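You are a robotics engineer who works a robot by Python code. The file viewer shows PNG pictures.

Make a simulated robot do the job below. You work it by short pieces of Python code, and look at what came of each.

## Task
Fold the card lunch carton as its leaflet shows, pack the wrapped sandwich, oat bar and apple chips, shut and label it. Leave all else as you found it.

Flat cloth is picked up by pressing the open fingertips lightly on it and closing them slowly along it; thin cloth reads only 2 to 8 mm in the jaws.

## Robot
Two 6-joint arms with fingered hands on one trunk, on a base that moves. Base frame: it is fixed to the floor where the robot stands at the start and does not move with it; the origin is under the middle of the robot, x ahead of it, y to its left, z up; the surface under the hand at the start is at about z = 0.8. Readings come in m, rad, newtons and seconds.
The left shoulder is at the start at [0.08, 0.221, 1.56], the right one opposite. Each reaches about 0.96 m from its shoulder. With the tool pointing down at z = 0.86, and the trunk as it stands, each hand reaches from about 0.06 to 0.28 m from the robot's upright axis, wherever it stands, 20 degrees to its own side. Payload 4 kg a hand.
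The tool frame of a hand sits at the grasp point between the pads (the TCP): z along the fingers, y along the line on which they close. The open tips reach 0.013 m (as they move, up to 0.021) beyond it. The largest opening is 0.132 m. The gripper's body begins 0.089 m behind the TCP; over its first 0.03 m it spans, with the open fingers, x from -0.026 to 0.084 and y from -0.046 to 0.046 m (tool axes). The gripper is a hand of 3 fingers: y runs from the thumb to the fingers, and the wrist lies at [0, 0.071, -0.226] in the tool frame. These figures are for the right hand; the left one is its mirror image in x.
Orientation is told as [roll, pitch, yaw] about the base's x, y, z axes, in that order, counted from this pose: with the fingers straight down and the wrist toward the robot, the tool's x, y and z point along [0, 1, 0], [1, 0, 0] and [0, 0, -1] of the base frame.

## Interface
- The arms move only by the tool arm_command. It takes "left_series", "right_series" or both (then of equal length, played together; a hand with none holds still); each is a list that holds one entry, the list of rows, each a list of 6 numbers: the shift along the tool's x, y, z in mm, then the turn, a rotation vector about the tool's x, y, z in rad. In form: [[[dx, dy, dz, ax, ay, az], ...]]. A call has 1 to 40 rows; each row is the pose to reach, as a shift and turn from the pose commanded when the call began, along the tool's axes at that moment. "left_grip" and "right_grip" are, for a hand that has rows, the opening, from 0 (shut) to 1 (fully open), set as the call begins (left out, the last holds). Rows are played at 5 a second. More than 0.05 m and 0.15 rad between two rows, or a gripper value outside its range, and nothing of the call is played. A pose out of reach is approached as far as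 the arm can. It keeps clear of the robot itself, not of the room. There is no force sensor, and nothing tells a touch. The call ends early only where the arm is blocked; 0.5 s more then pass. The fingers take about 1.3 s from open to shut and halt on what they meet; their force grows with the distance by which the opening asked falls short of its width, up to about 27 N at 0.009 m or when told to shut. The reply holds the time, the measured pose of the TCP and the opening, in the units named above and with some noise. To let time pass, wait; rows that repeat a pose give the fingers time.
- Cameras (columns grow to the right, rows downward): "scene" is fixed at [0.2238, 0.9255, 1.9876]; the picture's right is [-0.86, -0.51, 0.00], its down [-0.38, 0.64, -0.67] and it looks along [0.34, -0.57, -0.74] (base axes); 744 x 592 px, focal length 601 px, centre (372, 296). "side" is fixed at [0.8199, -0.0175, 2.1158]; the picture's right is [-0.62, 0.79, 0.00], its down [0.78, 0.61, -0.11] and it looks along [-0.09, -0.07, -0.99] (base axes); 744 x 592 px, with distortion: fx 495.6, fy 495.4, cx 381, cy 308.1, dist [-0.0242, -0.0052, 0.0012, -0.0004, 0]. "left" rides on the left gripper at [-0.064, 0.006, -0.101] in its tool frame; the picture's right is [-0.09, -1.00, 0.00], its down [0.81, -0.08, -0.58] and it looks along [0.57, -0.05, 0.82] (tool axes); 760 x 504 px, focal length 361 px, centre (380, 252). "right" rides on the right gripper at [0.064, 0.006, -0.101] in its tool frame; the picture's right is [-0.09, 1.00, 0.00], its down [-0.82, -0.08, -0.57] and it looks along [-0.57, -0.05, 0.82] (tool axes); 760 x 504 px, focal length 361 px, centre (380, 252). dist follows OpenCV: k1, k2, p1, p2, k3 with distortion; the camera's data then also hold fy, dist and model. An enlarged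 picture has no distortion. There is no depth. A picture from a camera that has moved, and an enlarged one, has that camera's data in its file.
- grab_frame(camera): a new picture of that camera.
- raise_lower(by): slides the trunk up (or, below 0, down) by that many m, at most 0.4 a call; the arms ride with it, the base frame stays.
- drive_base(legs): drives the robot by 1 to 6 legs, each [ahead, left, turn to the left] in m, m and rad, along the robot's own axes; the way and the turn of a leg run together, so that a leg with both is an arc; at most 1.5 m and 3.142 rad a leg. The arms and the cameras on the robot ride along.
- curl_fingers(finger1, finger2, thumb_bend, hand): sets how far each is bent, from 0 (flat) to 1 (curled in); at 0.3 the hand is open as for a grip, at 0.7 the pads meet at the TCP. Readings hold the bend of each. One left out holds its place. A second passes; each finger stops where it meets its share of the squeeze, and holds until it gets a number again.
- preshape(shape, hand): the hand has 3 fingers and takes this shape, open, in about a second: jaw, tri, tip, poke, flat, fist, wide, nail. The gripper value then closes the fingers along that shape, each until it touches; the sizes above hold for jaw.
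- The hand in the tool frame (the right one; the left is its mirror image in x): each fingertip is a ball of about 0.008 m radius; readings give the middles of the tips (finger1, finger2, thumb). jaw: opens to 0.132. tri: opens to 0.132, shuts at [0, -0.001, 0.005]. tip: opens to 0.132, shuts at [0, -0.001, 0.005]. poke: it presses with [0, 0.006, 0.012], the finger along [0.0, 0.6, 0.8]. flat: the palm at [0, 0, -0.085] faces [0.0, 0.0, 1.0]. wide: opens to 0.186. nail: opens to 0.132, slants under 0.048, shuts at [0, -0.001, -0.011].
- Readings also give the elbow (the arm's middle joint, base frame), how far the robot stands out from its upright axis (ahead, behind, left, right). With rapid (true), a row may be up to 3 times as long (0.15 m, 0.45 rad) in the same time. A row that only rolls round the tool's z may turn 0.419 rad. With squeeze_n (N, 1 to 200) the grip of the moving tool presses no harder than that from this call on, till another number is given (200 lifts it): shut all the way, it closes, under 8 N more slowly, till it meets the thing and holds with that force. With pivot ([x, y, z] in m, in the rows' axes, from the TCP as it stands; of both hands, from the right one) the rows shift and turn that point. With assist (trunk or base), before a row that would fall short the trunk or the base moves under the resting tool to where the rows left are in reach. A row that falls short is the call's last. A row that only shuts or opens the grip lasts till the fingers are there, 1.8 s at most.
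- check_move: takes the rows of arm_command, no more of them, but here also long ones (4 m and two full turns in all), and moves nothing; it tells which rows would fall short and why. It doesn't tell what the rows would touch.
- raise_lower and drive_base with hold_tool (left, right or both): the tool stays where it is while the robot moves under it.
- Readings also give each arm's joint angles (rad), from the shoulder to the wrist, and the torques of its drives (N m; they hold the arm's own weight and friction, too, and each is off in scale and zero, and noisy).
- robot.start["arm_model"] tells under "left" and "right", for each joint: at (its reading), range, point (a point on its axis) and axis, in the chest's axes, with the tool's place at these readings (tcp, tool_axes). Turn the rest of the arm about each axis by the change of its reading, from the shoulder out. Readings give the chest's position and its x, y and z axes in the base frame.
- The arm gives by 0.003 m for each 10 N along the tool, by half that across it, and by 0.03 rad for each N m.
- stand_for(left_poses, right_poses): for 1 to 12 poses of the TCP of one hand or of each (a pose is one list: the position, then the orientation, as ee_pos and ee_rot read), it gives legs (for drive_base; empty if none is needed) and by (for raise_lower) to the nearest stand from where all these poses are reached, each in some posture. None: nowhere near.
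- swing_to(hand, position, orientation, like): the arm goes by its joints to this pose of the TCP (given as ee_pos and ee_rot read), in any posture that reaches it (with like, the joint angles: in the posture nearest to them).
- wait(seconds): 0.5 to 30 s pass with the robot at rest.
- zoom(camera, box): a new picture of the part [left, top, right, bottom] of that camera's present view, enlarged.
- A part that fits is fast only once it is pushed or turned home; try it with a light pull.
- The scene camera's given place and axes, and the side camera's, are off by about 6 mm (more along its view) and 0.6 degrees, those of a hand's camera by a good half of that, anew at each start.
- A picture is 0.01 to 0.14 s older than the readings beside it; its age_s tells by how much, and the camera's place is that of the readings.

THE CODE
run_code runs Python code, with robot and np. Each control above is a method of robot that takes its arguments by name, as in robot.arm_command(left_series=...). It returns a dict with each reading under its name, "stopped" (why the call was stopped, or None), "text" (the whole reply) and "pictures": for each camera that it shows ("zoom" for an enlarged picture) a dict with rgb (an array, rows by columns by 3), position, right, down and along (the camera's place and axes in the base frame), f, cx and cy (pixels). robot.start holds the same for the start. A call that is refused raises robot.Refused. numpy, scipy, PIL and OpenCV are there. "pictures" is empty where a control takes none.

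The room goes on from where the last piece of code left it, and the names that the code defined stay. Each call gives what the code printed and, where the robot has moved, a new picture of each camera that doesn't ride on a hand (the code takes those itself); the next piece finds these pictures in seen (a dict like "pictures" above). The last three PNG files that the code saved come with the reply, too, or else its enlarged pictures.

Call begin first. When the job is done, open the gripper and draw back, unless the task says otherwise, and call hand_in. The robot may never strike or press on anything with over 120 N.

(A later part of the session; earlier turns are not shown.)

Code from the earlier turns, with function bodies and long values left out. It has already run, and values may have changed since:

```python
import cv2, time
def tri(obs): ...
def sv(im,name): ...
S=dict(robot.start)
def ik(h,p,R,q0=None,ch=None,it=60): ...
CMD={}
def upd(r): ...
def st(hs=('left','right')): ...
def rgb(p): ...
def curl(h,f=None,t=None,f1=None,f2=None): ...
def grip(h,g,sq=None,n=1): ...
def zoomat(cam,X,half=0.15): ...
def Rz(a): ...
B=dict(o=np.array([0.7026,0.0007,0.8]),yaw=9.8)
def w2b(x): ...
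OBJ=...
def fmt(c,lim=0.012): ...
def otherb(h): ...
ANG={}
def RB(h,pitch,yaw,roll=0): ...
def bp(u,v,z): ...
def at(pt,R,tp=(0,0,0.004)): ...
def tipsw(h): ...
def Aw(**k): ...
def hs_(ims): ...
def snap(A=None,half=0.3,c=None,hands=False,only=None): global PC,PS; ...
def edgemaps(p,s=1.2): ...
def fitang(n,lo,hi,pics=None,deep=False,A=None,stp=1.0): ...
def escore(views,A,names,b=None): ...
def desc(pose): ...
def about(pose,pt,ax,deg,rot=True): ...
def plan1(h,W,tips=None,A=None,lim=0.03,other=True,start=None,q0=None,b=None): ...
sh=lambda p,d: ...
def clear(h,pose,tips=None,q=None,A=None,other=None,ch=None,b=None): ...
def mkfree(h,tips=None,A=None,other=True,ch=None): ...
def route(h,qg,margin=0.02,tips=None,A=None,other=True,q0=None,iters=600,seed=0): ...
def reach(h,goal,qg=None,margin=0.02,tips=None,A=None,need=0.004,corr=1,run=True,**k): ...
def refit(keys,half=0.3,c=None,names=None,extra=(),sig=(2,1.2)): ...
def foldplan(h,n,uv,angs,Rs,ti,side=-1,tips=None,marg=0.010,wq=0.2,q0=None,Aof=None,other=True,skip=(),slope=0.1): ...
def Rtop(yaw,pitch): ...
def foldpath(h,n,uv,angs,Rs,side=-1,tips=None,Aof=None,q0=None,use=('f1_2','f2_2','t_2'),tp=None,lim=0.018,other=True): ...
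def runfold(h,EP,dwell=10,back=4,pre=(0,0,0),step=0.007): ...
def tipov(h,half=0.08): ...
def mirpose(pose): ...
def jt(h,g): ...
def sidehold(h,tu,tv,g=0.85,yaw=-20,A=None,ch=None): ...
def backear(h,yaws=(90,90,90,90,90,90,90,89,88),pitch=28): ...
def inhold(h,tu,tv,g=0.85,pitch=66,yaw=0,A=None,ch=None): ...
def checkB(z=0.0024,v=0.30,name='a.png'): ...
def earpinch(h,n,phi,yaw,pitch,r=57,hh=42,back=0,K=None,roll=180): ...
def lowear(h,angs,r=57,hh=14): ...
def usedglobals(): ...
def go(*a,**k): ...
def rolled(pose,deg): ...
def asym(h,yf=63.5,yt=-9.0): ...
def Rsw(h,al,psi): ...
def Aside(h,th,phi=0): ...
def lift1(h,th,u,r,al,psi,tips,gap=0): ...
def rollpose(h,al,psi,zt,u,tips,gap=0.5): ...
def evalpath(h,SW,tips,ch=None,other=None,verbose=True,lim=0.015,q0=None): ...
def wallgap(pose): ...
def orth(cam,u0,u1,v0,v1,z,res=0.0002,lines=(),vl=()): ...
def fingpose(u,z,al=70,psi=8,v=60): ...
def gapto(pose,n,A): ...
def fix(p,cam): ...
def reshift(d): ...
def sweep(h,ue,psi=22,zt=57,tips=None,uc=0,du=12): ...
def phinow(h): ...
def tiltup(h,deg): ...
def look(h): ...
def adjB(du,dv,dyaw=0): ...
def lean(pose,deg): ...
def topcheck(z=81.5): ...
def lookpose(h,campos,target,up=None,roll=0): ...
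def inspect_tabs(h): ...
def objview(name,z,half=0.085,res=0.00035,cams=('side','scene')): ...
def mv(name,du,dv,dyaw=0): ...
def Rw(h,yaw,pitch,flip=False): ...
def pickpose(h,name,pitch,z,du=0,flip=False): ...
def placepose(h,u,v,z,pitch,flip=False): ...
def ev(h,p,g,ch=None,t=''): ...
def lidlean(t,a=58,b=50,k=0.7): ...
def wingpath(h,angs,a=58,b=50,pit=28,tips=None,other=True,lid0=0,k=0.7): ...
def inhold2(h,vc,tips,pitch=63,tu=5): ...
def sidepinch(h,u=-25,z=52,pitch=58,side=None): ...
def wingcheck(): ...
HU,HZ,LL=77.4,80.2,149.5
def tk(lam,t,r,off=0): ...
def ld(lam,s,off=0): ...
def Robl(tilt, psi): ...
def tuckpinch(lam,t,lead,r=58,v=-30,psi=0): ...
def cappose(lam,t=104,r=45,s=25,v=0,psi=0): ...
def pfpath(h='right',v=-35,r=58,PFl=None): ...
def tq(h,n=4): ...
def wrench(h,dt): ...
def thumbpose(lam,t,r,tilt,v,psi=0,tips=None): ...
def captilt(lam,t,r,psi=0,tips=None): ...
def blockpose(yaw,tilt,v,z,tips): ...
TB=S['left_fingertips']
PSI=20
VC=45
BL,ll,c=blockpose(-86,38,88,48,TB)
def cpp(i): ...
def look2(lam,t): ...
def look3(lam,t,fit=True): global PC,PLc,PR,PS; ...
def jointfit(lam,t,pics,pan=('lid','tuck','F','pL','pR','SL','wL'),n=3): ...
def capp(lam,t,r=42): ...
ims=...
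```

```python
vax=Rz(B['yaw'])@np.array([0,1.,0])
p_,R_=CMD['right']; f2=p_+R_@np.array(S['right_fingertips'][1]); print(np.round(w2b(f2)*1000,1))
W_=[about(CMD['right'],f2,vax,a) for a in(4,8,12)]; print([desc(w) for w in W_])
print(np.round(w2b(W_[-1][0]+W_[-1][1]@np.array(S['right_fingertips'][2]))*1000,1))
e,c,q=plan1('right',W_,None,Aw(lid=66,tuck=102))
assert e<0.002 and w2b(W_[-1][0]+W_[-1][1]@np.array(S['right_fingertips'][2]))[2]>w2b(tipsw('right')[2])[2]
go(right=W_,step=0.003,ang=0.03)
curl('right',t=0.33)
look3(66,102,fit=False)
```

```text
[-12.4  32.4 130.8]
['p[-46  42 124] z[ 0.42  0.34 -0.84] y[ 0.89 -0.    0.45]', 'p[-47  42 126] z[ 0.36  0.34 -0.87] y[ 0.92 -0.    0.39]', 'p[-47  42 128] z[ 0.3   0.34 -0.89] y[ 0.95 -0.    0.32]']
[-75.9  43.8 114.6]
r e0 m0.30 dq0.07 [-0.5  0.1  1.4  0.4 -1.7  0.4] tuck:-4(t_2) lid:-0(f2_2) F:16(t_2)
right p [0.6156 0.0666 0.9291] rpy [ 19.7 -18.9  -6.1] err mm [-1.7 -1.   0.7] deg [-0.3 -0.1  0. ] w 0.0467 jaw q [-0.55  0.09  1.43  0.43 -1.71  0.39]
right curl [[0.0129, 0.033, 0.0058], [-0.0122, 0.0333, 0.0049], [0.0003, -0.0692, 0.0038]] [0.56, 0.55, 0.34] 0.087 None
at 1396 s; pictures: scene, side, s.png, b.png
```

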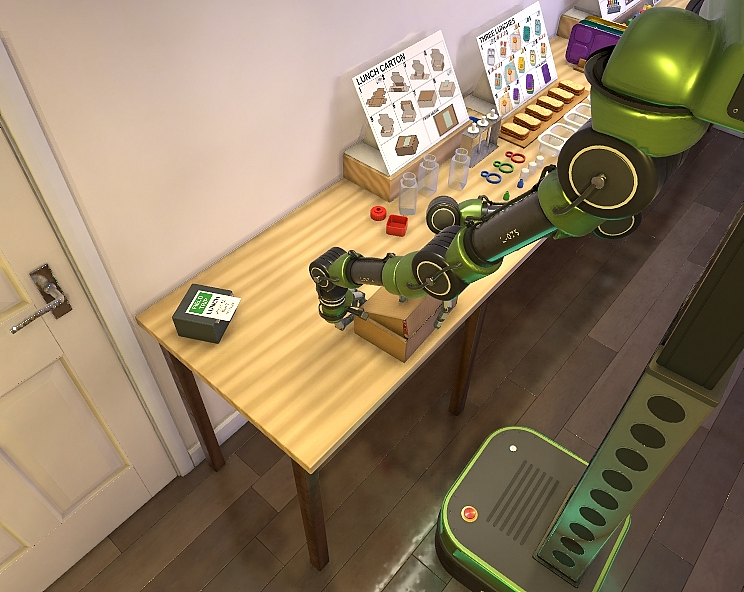

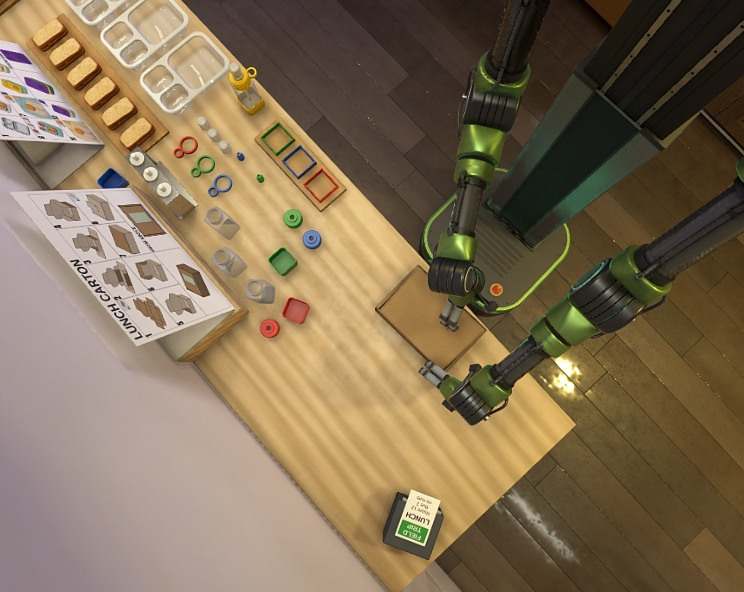

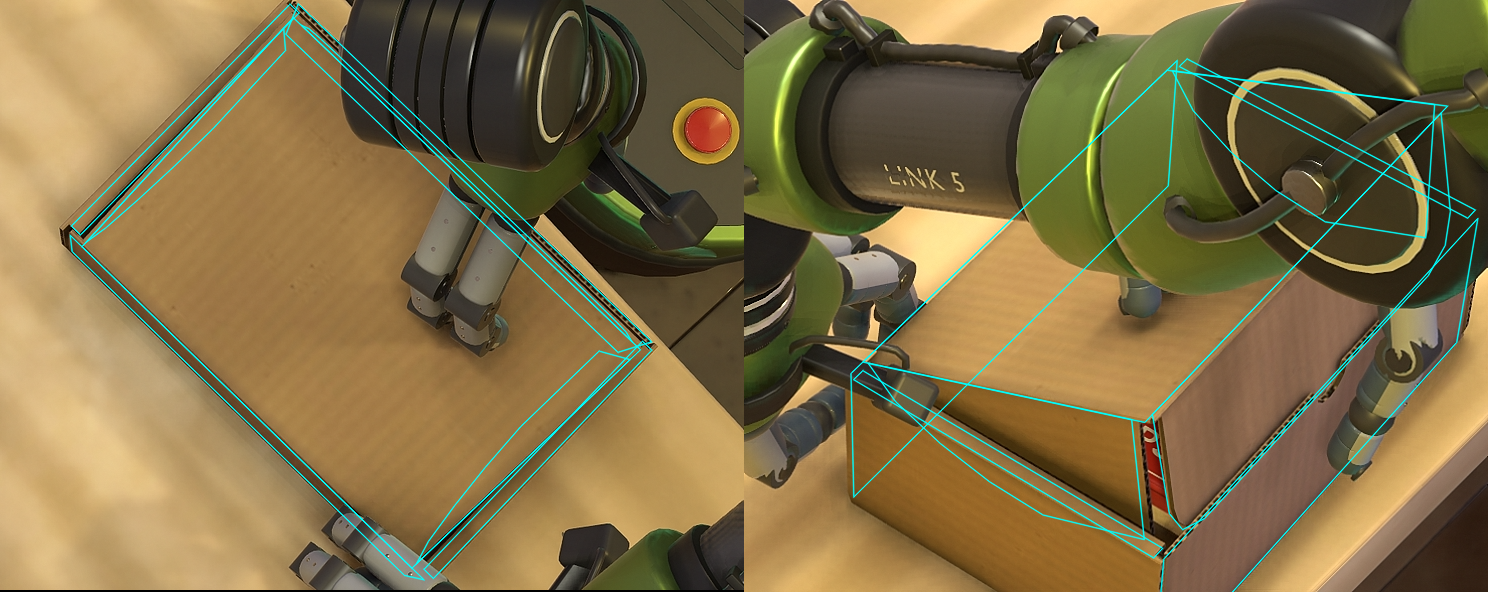

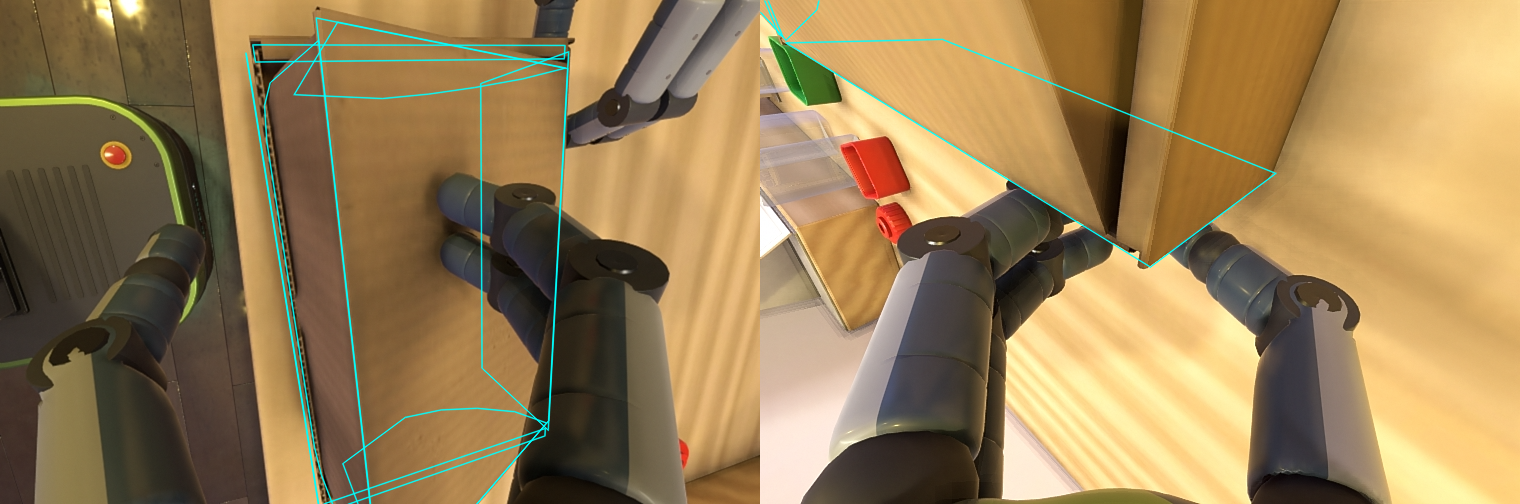

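```python
p_,R_=CMD['right']; TF=np.array(S['right_fingertips']); f2b=w2b(p_+R_@TF[1])*1000
a_=np.radians(66); s_f=LL-(-(f2b[0]-HU)*np.sin(a_)+(f2b[2]-HZ)*np.cos(a_)); print(f2b,s_f)
RL_=R_.copy()
def lidp(lam,s=None):
    q=ld(lam,s_f-(lam-66)*0.14 if s is None else s,9.2); return at(bp(q[0],f2b[1],q[1]),RL_,TF[1])
print(desc(CMD['right']),desc(lidp(66)))
q=None
for lam in(70,76,82,88,91):
    q,e,m=ik('right',*lidp(lam),q); print(lam,'e%.0f m%.2f'%(e*1000,m),fmt(clear('right',lidp(lam),TF.tolist(),q,Aw(lid=lam,tuck=180-lam-8),otherb('right')),0.04))
go(right=[lidp(l) for l in(69,72,76,80,84)],step=0.004)
print(S['right_fingertips'])
look3(84,96,fit=False)
```

```text
[-12.42902687  32.38606184 130.78183033] 46.86361667499233
p[-47  42 128] z[ 0.3   0.34 -0.89] y[ 0.95 -0.    0.32] p[-47  42 128] z[ 0.3   0.34 -0.89] y[ 0.95 -0.    0.32]
70 e0 m0.32 lid:-1(f2_2) F:31(t_2) tuck:34(f1_2)
76 e0 m0.35 lid:-1(f2_2) F:34(t_2) tuck:34(f1_2)
82 e0 m0.38 lid:-1(f2_2) tuck:34(f1_2) F:37(t_2)
88 e0 m0.41 lid:-1(f2_2) tuck:34(f1_2) F:40(t_2)
91 e0 m0.42 lid:-1(f2_2) tuck:34(f1_2) F:38(f1_2)
right p [0.602  0.0684 0.8993] rpy [ 19.7 -18.9  -6.1] err mm [-1.6 -0.7  1.4] deg [-0.3 -0.1  0. ] w 0.0872 fingers q [-0.56  0.08  1.36  0.43 -1.63  0.38]
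[[0.0129, 0.033, 0.0058], [-0.0122, 0.0333, 0.0049], [-0.0003, -0.0697, 0.0037]]
at 1399 s; pictures: scene, side, s.png, b.png
```

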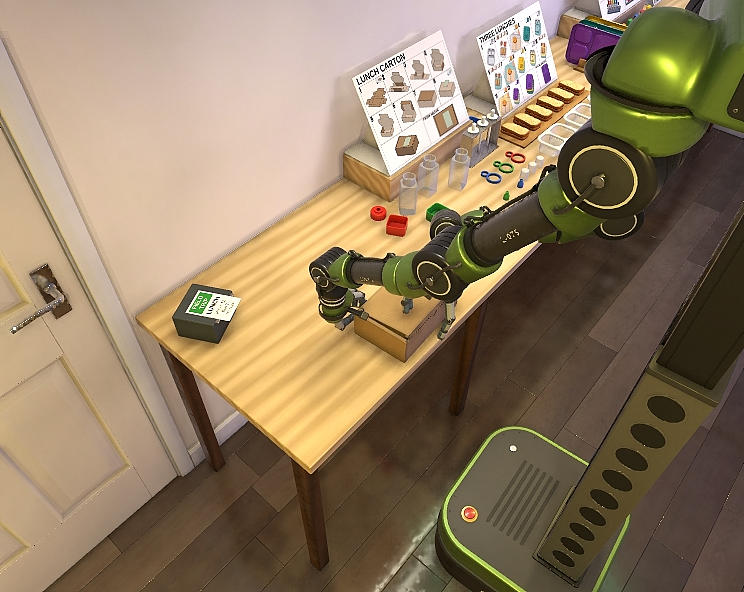

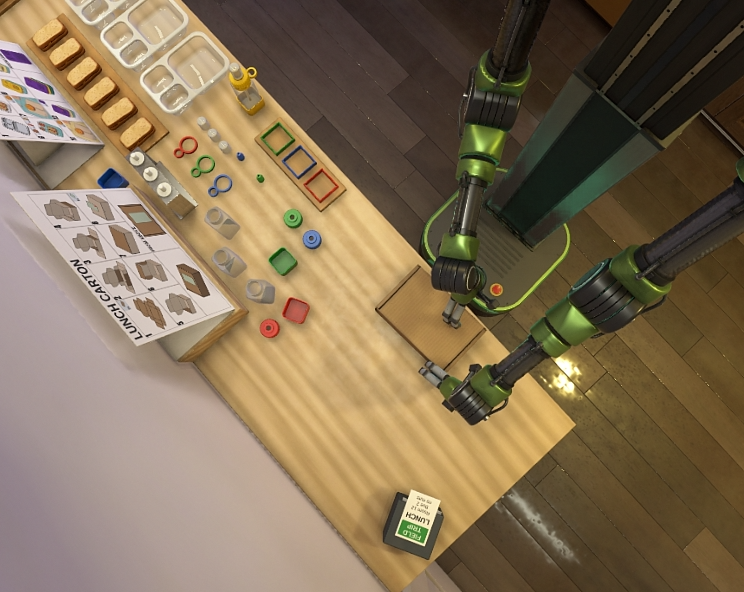

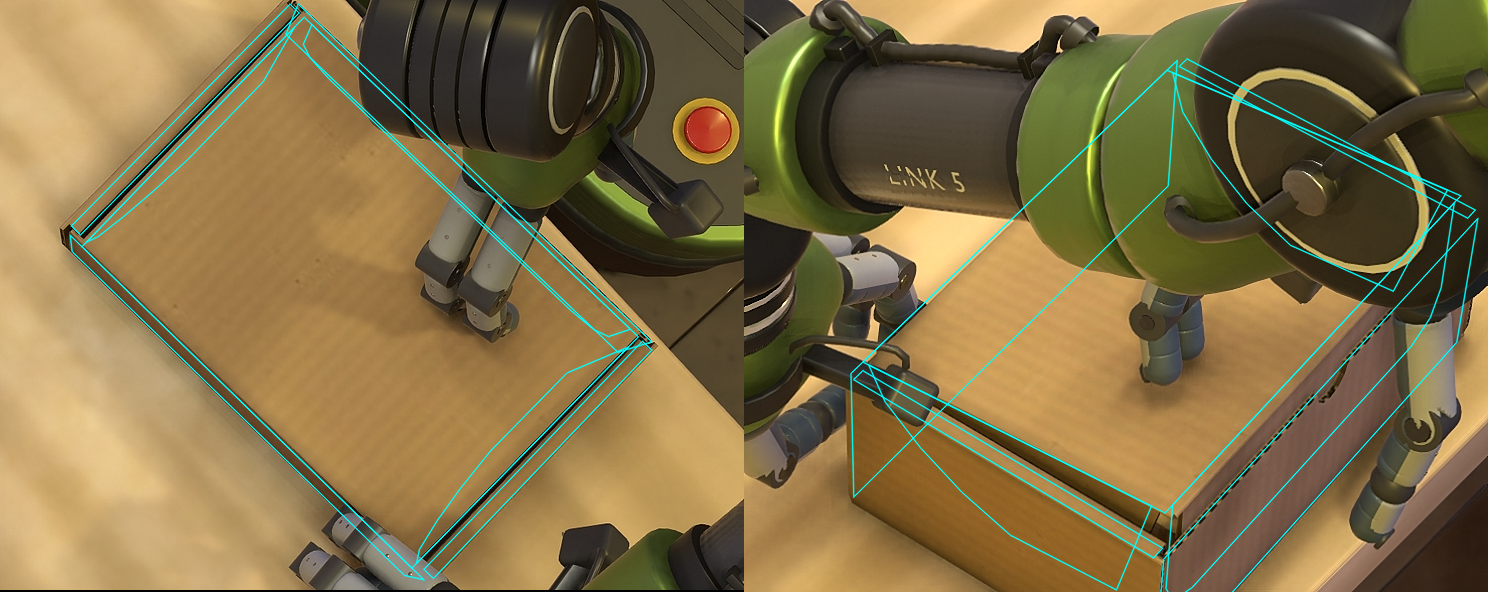

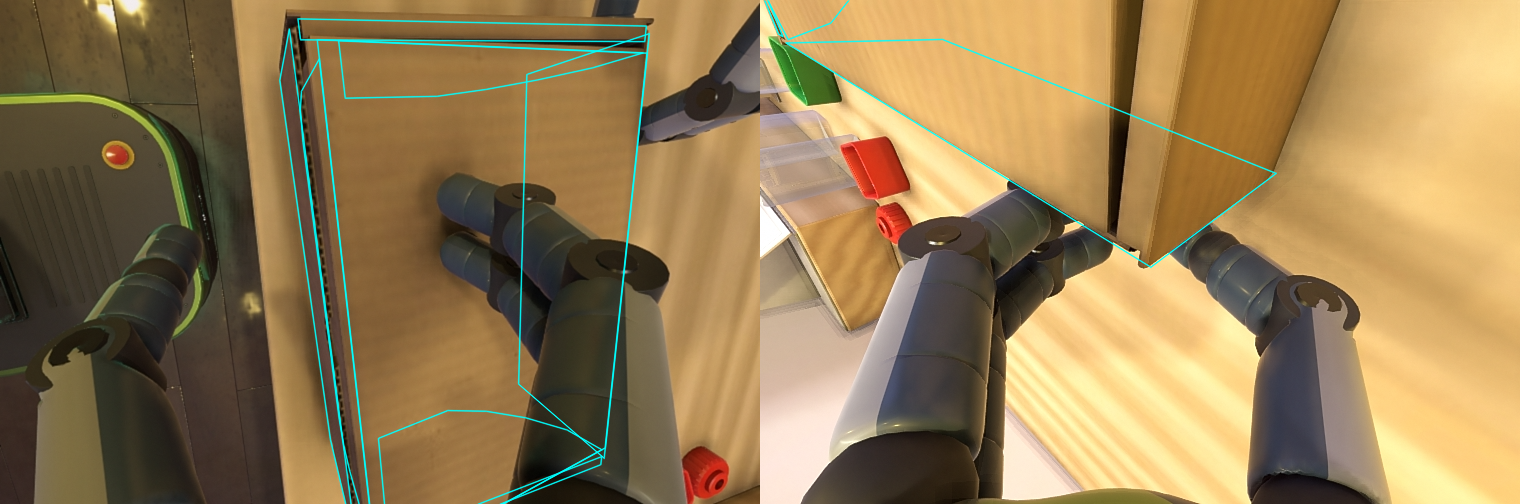

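```python
ANG.update(lid=84,tuck=96)
W_=[sh(BL,(10,0,0)),sh(BL,(10,70,40)),sh(BL,(-60,200,110))]
e,c,q=plan1('left',W_,TB); assert e<0.002 and c>-0.003
go(left=W_,step=0.015)
go(right=[lidp(l) for l in(87,89,91)],step=0.003)
upd(robot.wait(seconds=10)); print(S['right_fingertips'],np.round(w2b(tipsw('right')[1])*1000,1))
im1=rgb(zoomat('scene',bp(-60,90,80),0.06))
go(right=[sh(lidp(91),(0,0,12))],step=0.003); go(right=sh(lidp(91),(-70,-60,110)))
upd(robot.wait(seconds=3))
im2=rgb(zoomat('scene',bp(-60,90,80),0.06)); sv(hs_([im1,im2]),'a.png')
snap(Aw(lid=90,tuck=90),half=0.17,c=bp(0,0,60),only=['lid','F','K','pL','pR','SL'])
fitang('lid',78,94,A=Aw(tuck=90),stp=0.5)
```

```text
l e0 m0.36 dq0.19 [ 0.4  0.3  1.3 -0.  -1.5 -1.9] K:8(f1_1) lid:8(f1_1) eKL:9(f1_2) SL:10(f1_2) wL:12(f1_2) pL:13(f1_2) iL:13(f1_2) table:28(t_2)
left p [0.7269 0.3065 0.9585] rpy [  0.2 -38.3 -92.8] err mm [-0.3 -1.5 -0.7] deg [-0.3 -0.2 -0.4] w 0.0123 jaw q [ 0.4   0.25  1.3  -0.03 -1.54 -1.91]
right p [0.599  0.0674 0.8868] rpy [ 19.6 -18.9  -6.1] err mm [-1.9 -2.   1.6] deg [-0.4 -0.1 -0. ] w 0.0872 fingers q [-0.56  0.09  1.31  0.43 -1.59  0.36]
[[0.0129, 0.033, 0.0058], [-0.0122, 0.0322, 0.0048], [-0.0003, -0.0697, 0.0037]] [-31.7  30.2  89.2]
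right p [0.5999 0.0687 0.8986] rpy [ 19.5 -18.9  -6.1] err mm [-1.  -0.7  1.4] deg [-0.5 -0.1  0. ] w 0.0872 fingers q [-0.56  0.08  1.36  0.43 -1.63  0.38]
right p [0.5213 0.0168 0.9951] rpy [ 19.5 -18.8  -6.2] err mm [-3.5 -0.6 -0.1] deg [-0.4  0.  -0.1] w 0.0872 fingers q [-0.53 -0.2   1.93  0.45 -1.91  0.47]
lid = 86.5 score 9.72 next 9.00
at 1420 s; pictures: scene, side, a.png, s.png
```

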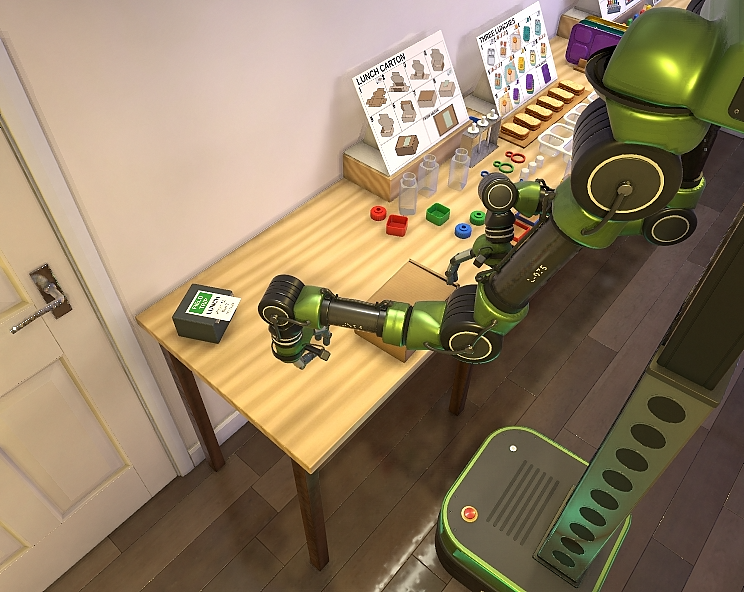

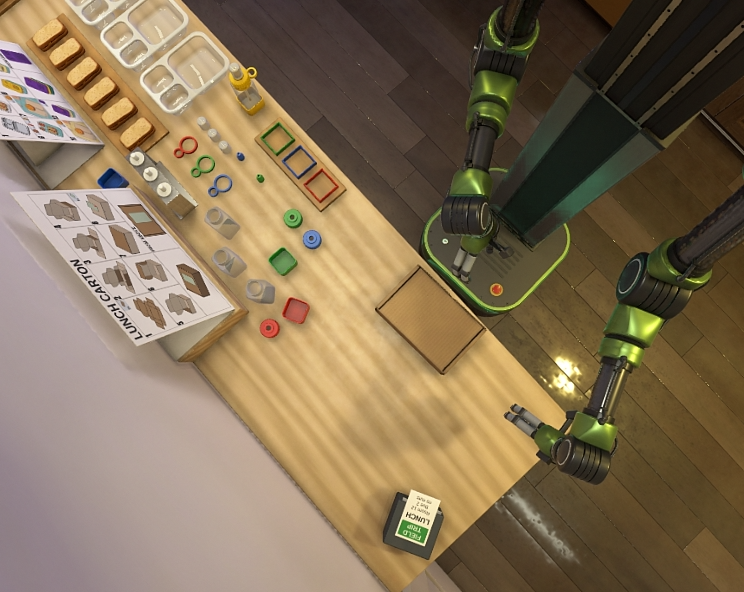

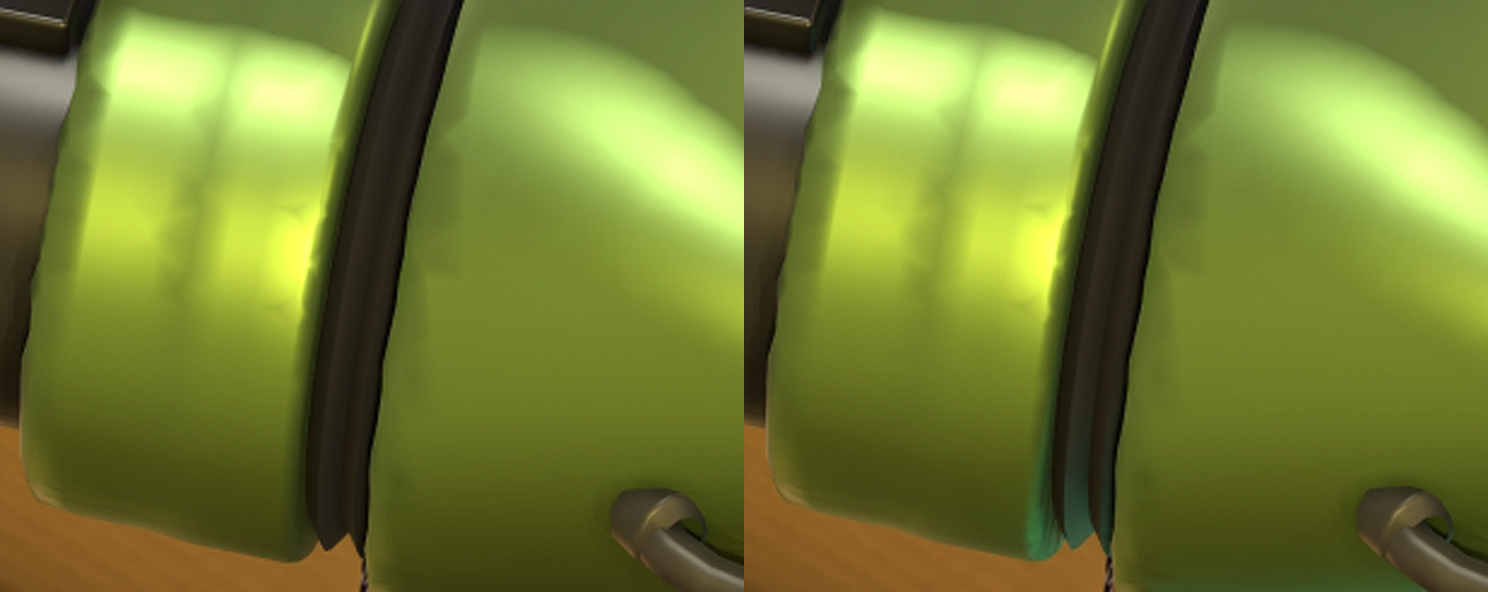

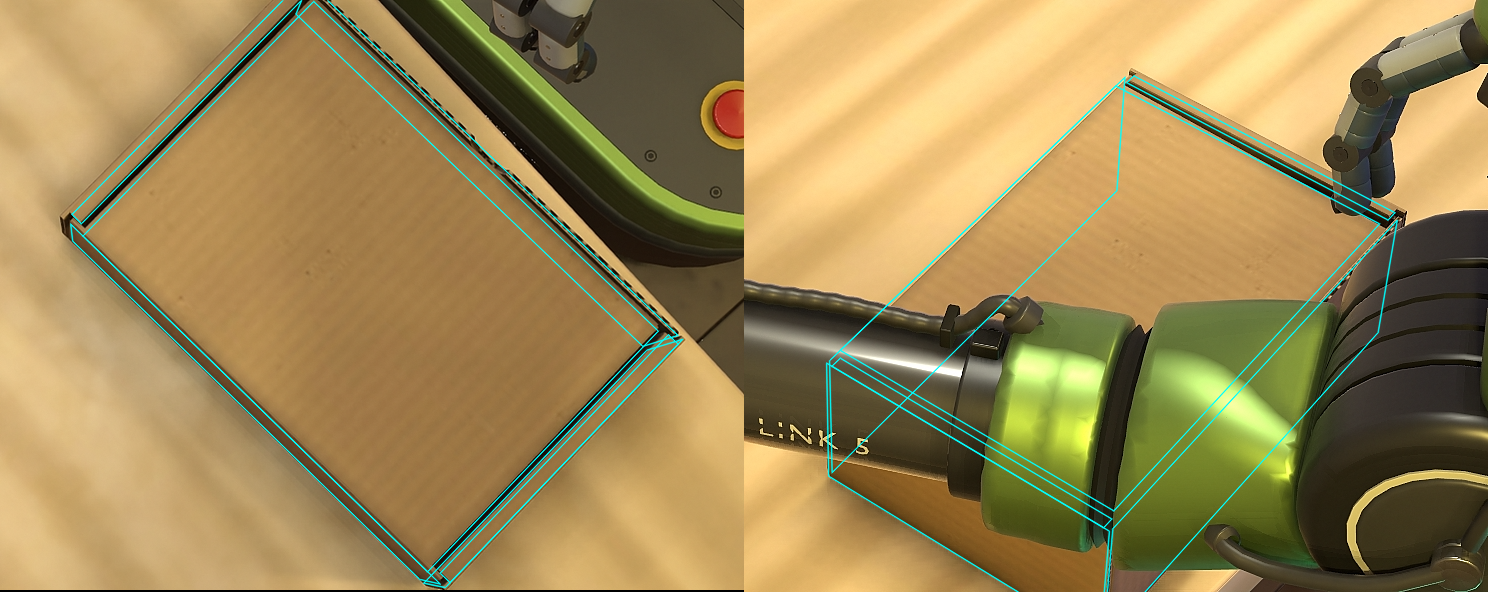

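```python
ANG.update(lid=89,tuck=91)
PLv=at(bp(-60,420,200),RB('left',30,10))
_=reach('left',PLv)
grip('left',0.6)
sv(hs_([rgb(zoomat('scene',bp(-60,90,80),0.05)),rgb(zoomat('scene',bp(-60,-90,80),0.05))]),'a.png')
snap(False,half=0.17,c=bp(0,0,60))
print(jointfit(89,91,[PS,PC],pan=('lid','F','pL','pR','SL')))
```

```text
l e0 m0.39 dq0.06 [ 1.1 -0.2  1.6  1.2 -1.6  0.2] 
left p [0.6416 0.4453 1.002 ] rpy [-60.   -0.3  93.9] err mm [-0.2  0.9  0. ] deg [0.3 0.  0.2] w 0.0123 jaw q [ 1.09 -0.2   1.62  1.16 -1.62  0.18]
left grip 0.6 [[-0.0121, 0.0469, 0.0047], [0.0114, 0.0461, 0.0046], [-0.0009, -0.0489, 0.005]] [0.46, 0.46, 0.46] 0.0795 None
(array([-1.5, -2. , -0. , 90.5, 73. ]), np.float64(29.5))
at 1431 s; pictures: scene, side, a.png, s.png
```

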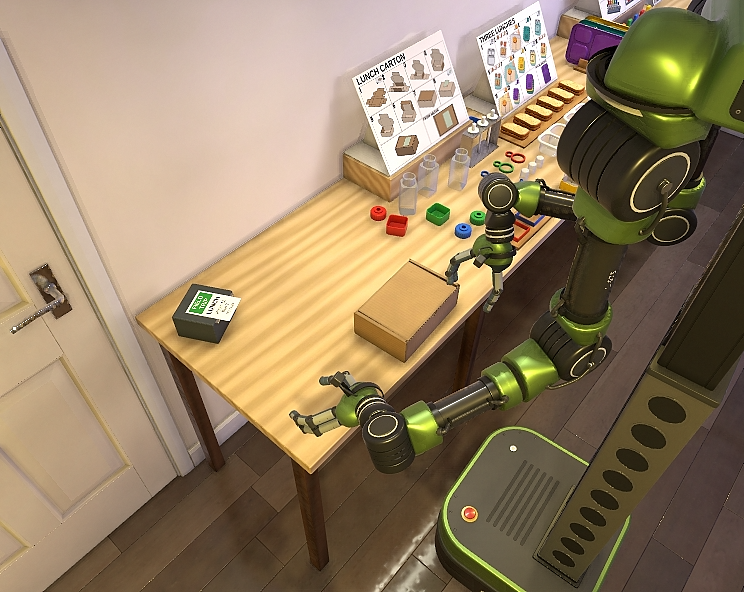

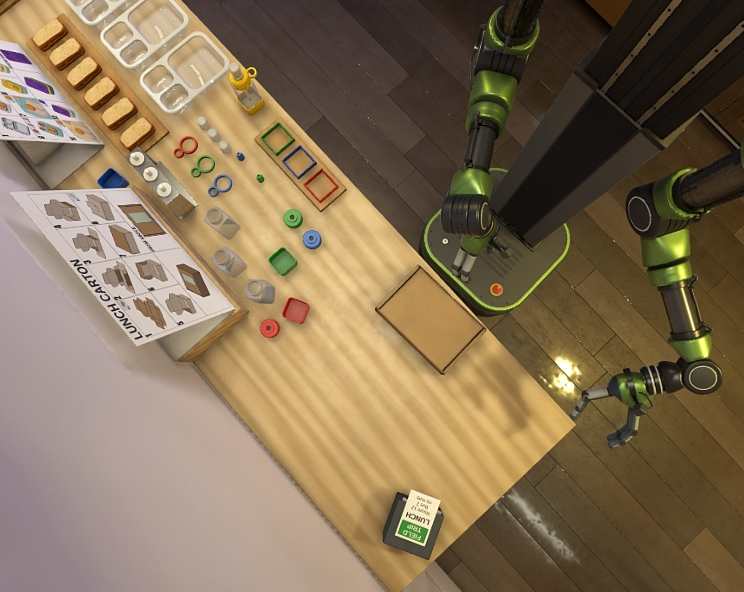

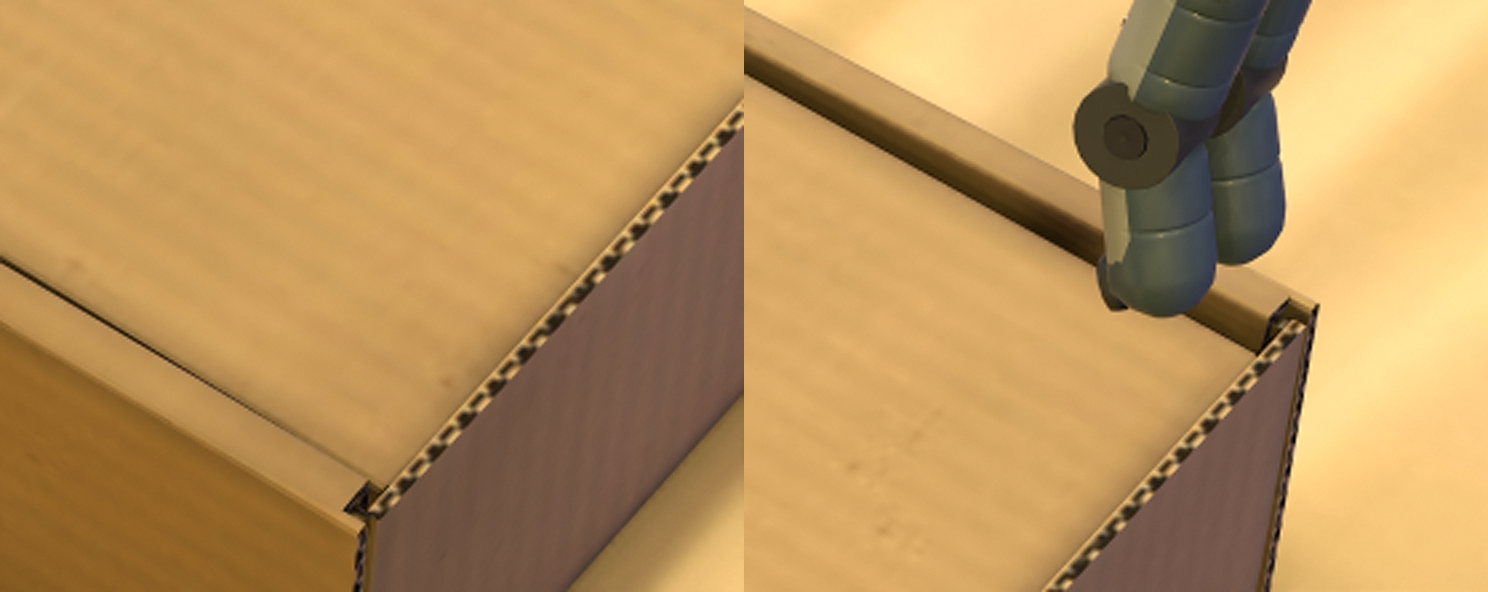

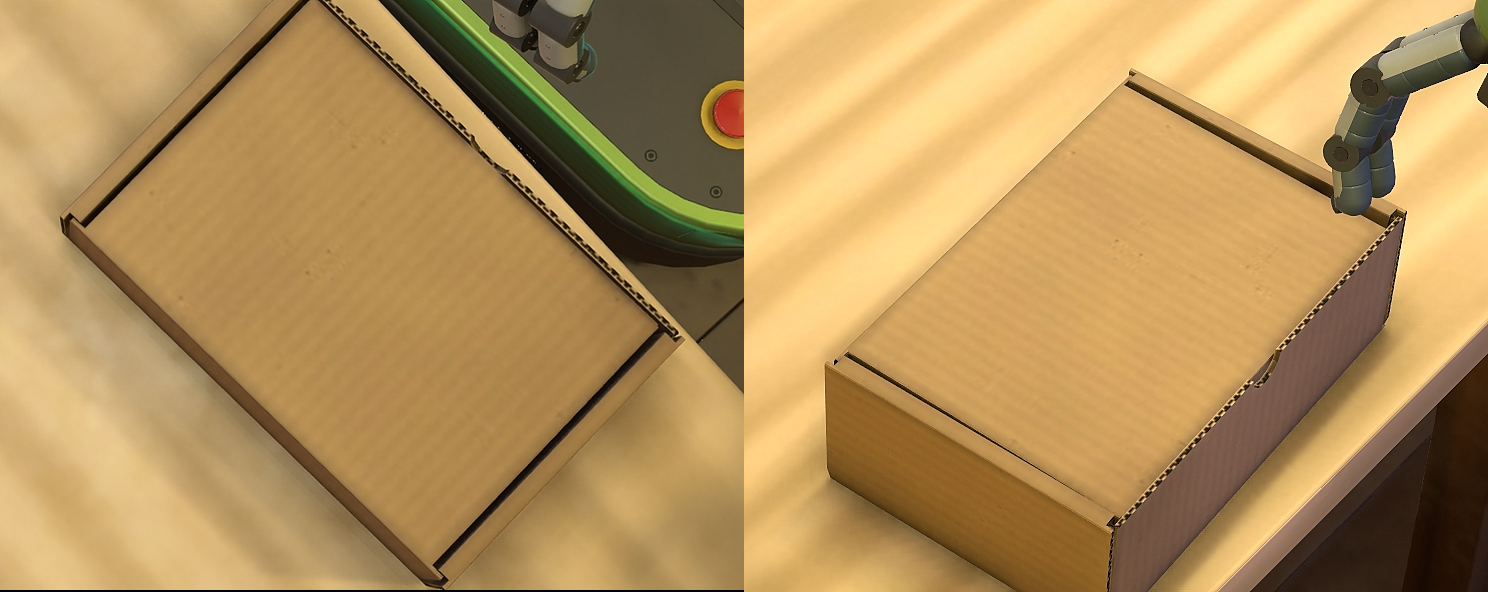

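```python
adjB(-1.2,-2.0,0); ANG.update(lid=90.7,tuck=91)
z1=robot.zoom(camera='scene',box=[370,80,480,175])['pictures']['zoom']; z2=robot.zoom(camera='side',box=[100,190,225,310])['pictures']['zoom']
sv(hs_([rgb(z1),rgb(z2)]),'a.png')
DC=np.array([1.086,0.294,0.88])
D1=zoomat('scene',DC,0.11); D2=zoomat('side',DC,0.11)
sv(hs_([rgb(D1),rgb(D2)]),'b.png')
print(OBJ)
```

```text
{'redcup': (np.float64(0.8522), np.float64(-0.27290000000000003), 14, 0.03, 0.03, 0.845), 'redcap': (np.float64(0.9302), np.float64(-0.2979), 0, 0.025, 0.025, 0.84), 'greencup': (np.float64(0.7712), np.float64(-0.3819), -5, 0.031, 0.031, 0.845), 'bluecap': (np.float64(0.6762), np.float64(-0.3599), 0, 0.025, 0.025, 0.84), 'greencap': (np.float64(0.6642), np.float64(-0.4359), 0, 0.025, 0.025, 0.84), 'bot1': (np.float64(0.8682), np.float64(-0.3629), 20, 0.03, 0.03, 0.95), 'bot2': (np.float64(0.8612), np.float64(-0.4809), 0, 0.03, 0.03, 0.95), 'bot3': (np.float64(0.7912), np.float64(-0.5629000000000001), 0, 0.03, 0.03, 0.95), 'tray': (np.float64(0.5312), np.float64(-0.5259), -10, 0.05, 0.145, 0.83), 'stand': (np.float64(1.0262), np.float64(-0.6009), -10, 0.13, 0.22, 1.15), 'disp': (np.float64(1.0862), np.float64(0.2941), 18, 0.065, 0.065, 0.92), 'sand': (np.float64(0.6551104592437326), np.float64(0.019057778855511583), -6.245563467748903, 0.047, 0.052, 0.826), 'oat': (np.float64(0.6511940227479471), np.float64(-0.01672855268565759), -6.245563467748903, 0.052, 0.0175, 0.84), 'chips': (np.float64(0.650748007911276), np.float64(0.05273223532286897), -6.245563467748903, 0.042, 0.028, 0.839)}
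at 1431 s; pictures: a.png, b.png
```

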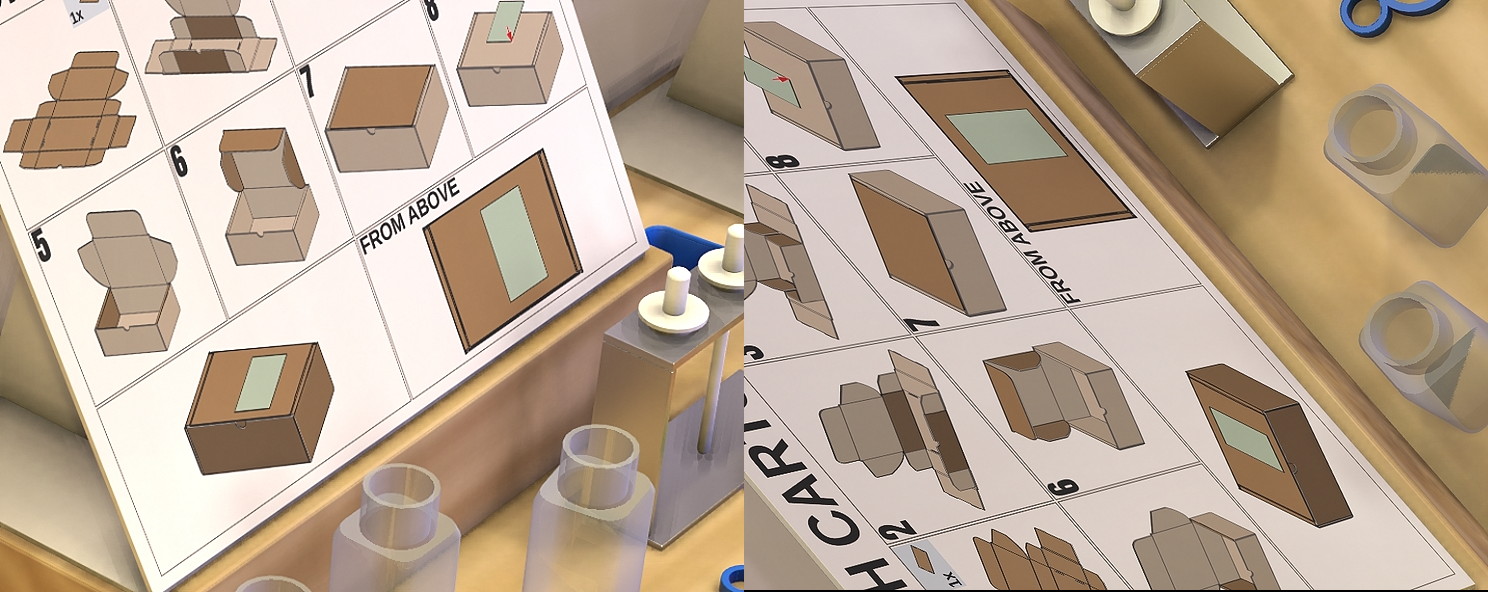

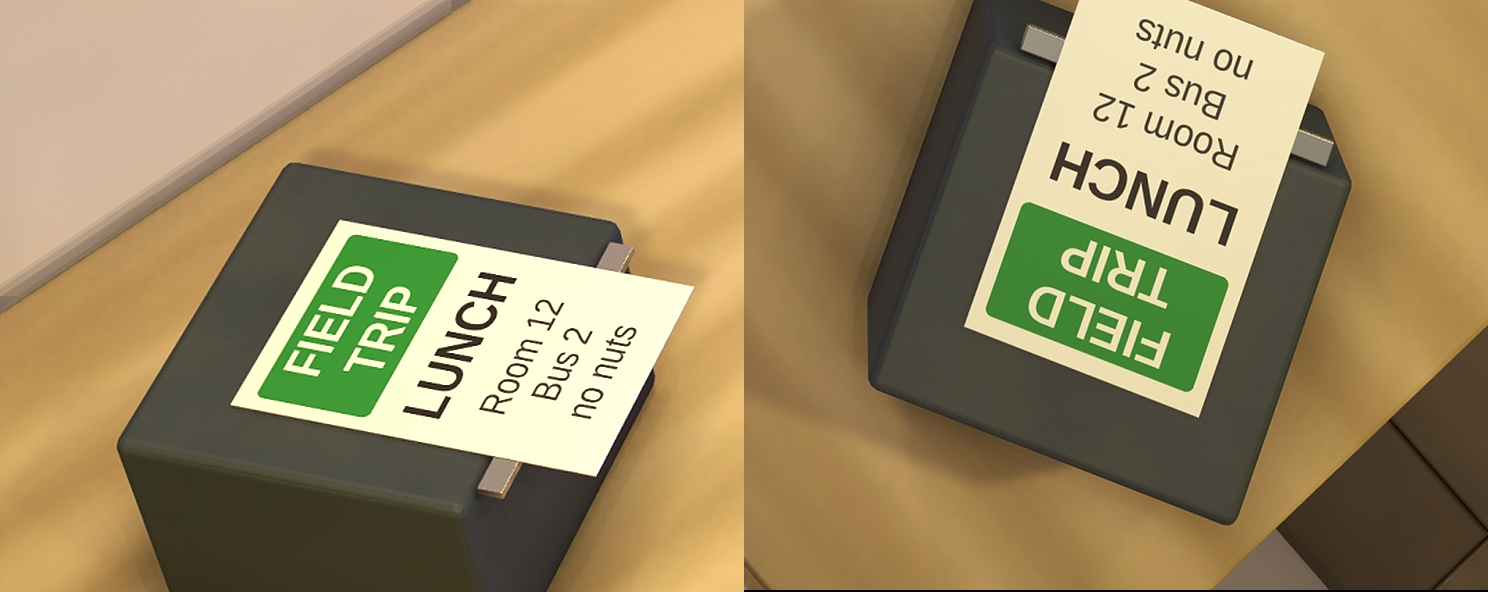

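```python
D1=zoomat('scene',DC+[-0.01,0,0],0.12); D2=zoomat('side',DC+[-0.01,0,0],0.13)
def quad(im,mask):
    m=cv2.morphologyEx(mask.astype(np.uint8),cv2.MORPH_CLOSE,np.ones((5,5),np.uint8))
    cs,_=cv2.findContours(m,cv2.RETR_EXTERNAL,cv2.CHAIN_APPROX_NONE); c=max(cs,key=cv2.contourArea); c=cv2.convexHull(c) if False else c
    ap=cv2.approxPolyDP(cv2.convexHull(c),0.03*cv2.arcLength(cv2.convexHull(c),True),True)[:,0].astype(float); assert len(ap)==4,ap
    P_=c[:,0].astype(float); Ls=[]; cen=ap.mean(0)
    for i in range(4):
        a,b=ap[i],ap[(i+1)%4]; d=(b-a)/np.linalg.norm(b-a); n=np.array([-d[1],d[0]]); s_=(P_-a)@d/np.linalg.norm(b-a); k=(abs((P_-a)@n)<4)&(s_>0.08)&(s_<0.92)
        m_=P_[k].mean(0); u_,_,vt=np.linalg.svd(P_[k]-m_); nn=vt[1]*np.sign((m_-cen)@vt[1]); Ls.append((nn,nn@m_+0.5))
    return np.array([np.linalg.solve([Ls[i-1][0],Ls[i][0]],[Ls[i-1][1],Ls[i][1]]) for i in range(4)])
i1,i2=rgb(D1),rgb(D2)
print(i1[300,450],i2[300,380],i1[50,700],i2[20,20])
q1=quad(i1,(i1[...,2]>185)&(i1[...,1]>235)); q2=quad(i2,(i2[...,2]>155)&(i2[...,1]>195)); print(q1,q2)
z1=robot.zoom(camera='scene',box=[424,100,466,140])['pictures']['zoom']; z2=robot.zoom(camera='side',box=[118,196,174,244])['pictures']['zoom']
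sv(hs_([rgb(z1),rgb(z2)]),'a.png'); sv(hs_([i1,i2]),'b.png')
```

```text
[255 255 219] [ 65 135  52] [233 189 118] [198 163 104]
[[220.24711293 382.8181839 ]
 [319.39717719 215.39921793]
 [641.62562476 275.92091238]
 [552.37460376 447.72392909]] [[334.23523659  35.94429936]
 [532.04792715 111.69312129]
 [424.498342   421.16764845]
 [225.47010041 343.94065224]]
at 1431 s; pictures: a.png, b.png
```

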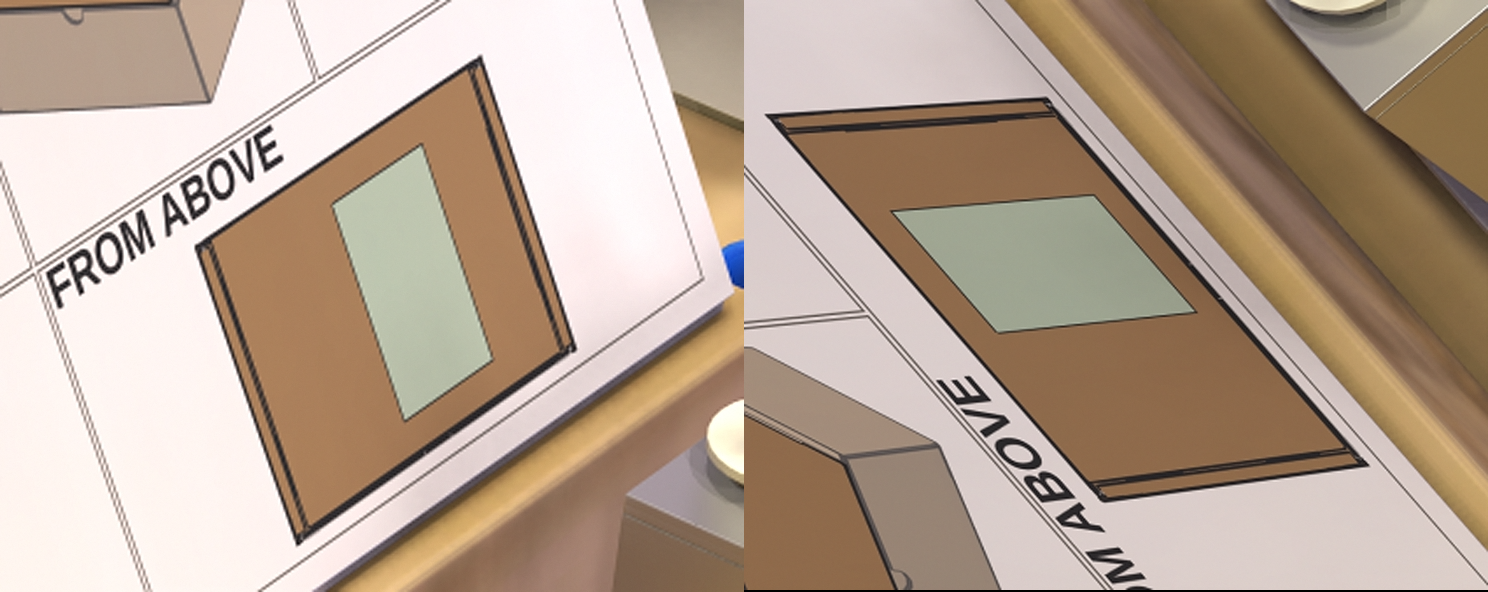

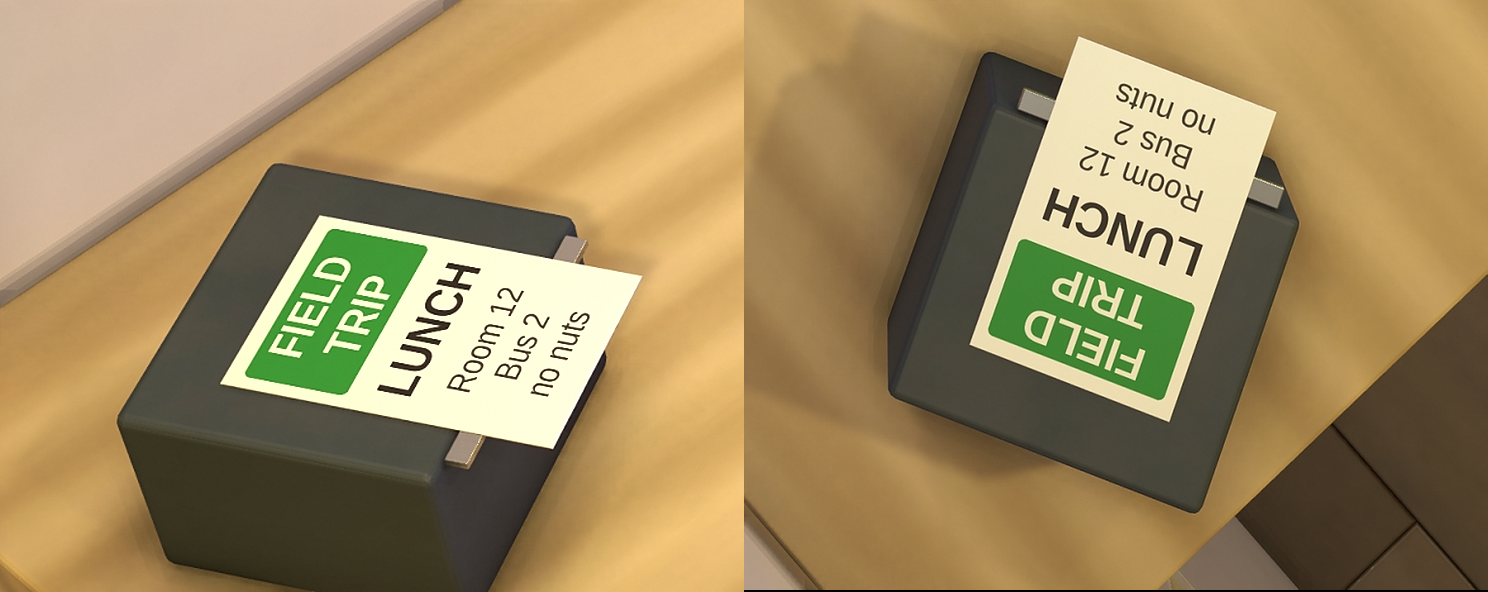

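```python
# label corners: scene q1: 0 back-left,1 back-right,2 front-right,3 front-left ; side q2: 0 front-right,1 front-left,2 back-left,3 back-right
LC=[]
for a,b in((0,2),(1,3),(2,0),(3,1)):
    X,e=tri([(D1,*q1[a]),(D2,*q2[b])]); LC.append(X); print(np.round(X,4),np.round(e,4))
LC=np.array(LC); print('sides',np.round([np.linalg.norm(LC[i]-LC[(i+1)%4])*1000 for i in range(4)],1))
d_=(LC[0]+LC[1]-LC[2]-LC[3]); print('yaw',np.degrees(np.arctan2(d_[1],d_[0])),'centre',LC.mean(0))
for nm,a,b in(('bar R',(587,242),(1022-744,88)),('bar L',(466,466),(1285-744,190)),('top BL',(119,420),(1198-744,512)),('top BR',(274,164),(890-744,392)),('top FL',(430,481),(1298-744,220))):
    X,e=tri([(D1,*a),(D2,*b)]); print(nm,np.round(X,4),np.round(e,4))
dst=np.float32([[78.6,119],[78.6,-119],[-78.6,-119],[-78.6,119]])
for box,lab in(([(195,246),(482,56),(577,349),(297,545)],[(332,206),(422,144),(493,359),(404,421)]),([(1101,502),(765,115),(1048,97),(1369,465)],[(998,333),(892,211),(1095,195),(1197,312)])):
    Hm=cv2.getPerspectiveTransform(np.float32(box),dst); L_=cv2.perspectiveTransform(np.float32([lab]),Hm)[0]; print(np.round(L_,1),L_.mean(0))
```

```text
[1.1009 0.3402 0.8745] [0.0001 0.0001]
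[1.1239 0.2682 0.8746] [0.0001 0.0001]
[1.0157 0.2335 0.8749] [0.0001 0.0001]
[0.9926 0.3056 0.8748] [0.0001 0.0001]
sides [ 75.6 113.7  75.7 113.7]
yaw 17.746973348125664 centre [1.05825928 0.28691515 0.87469362]
bar R [1.043  0.2293 0.8718] [0.0001 0.0001]
bar L [1.0122 0.3249 0.8731] [0.0003 0.0003]
top BL [1.1192 0.3678 0.8725] [0.0001 0.0001]
top BR [1.1551 0.2567 0.8718] [0.0002 0.0002]
top FL [1.0179 0.3352 0.8726] [0. 0.]
[[ 56.9  18.6]
 [ 57.7 -57.1]
 [-57.2 -57.3]
 [-57.2  18.5]] [  0.03999233 -19.333231  ]
[[ 56.6  18. ]
 [ 56.6 -57.7]
 [-57.5 -57.3]
 [-57.5  17.9]] [ -0.43435955 -19.765724  ]
at 1431 s; pictures: none, as the robot has not moved
```

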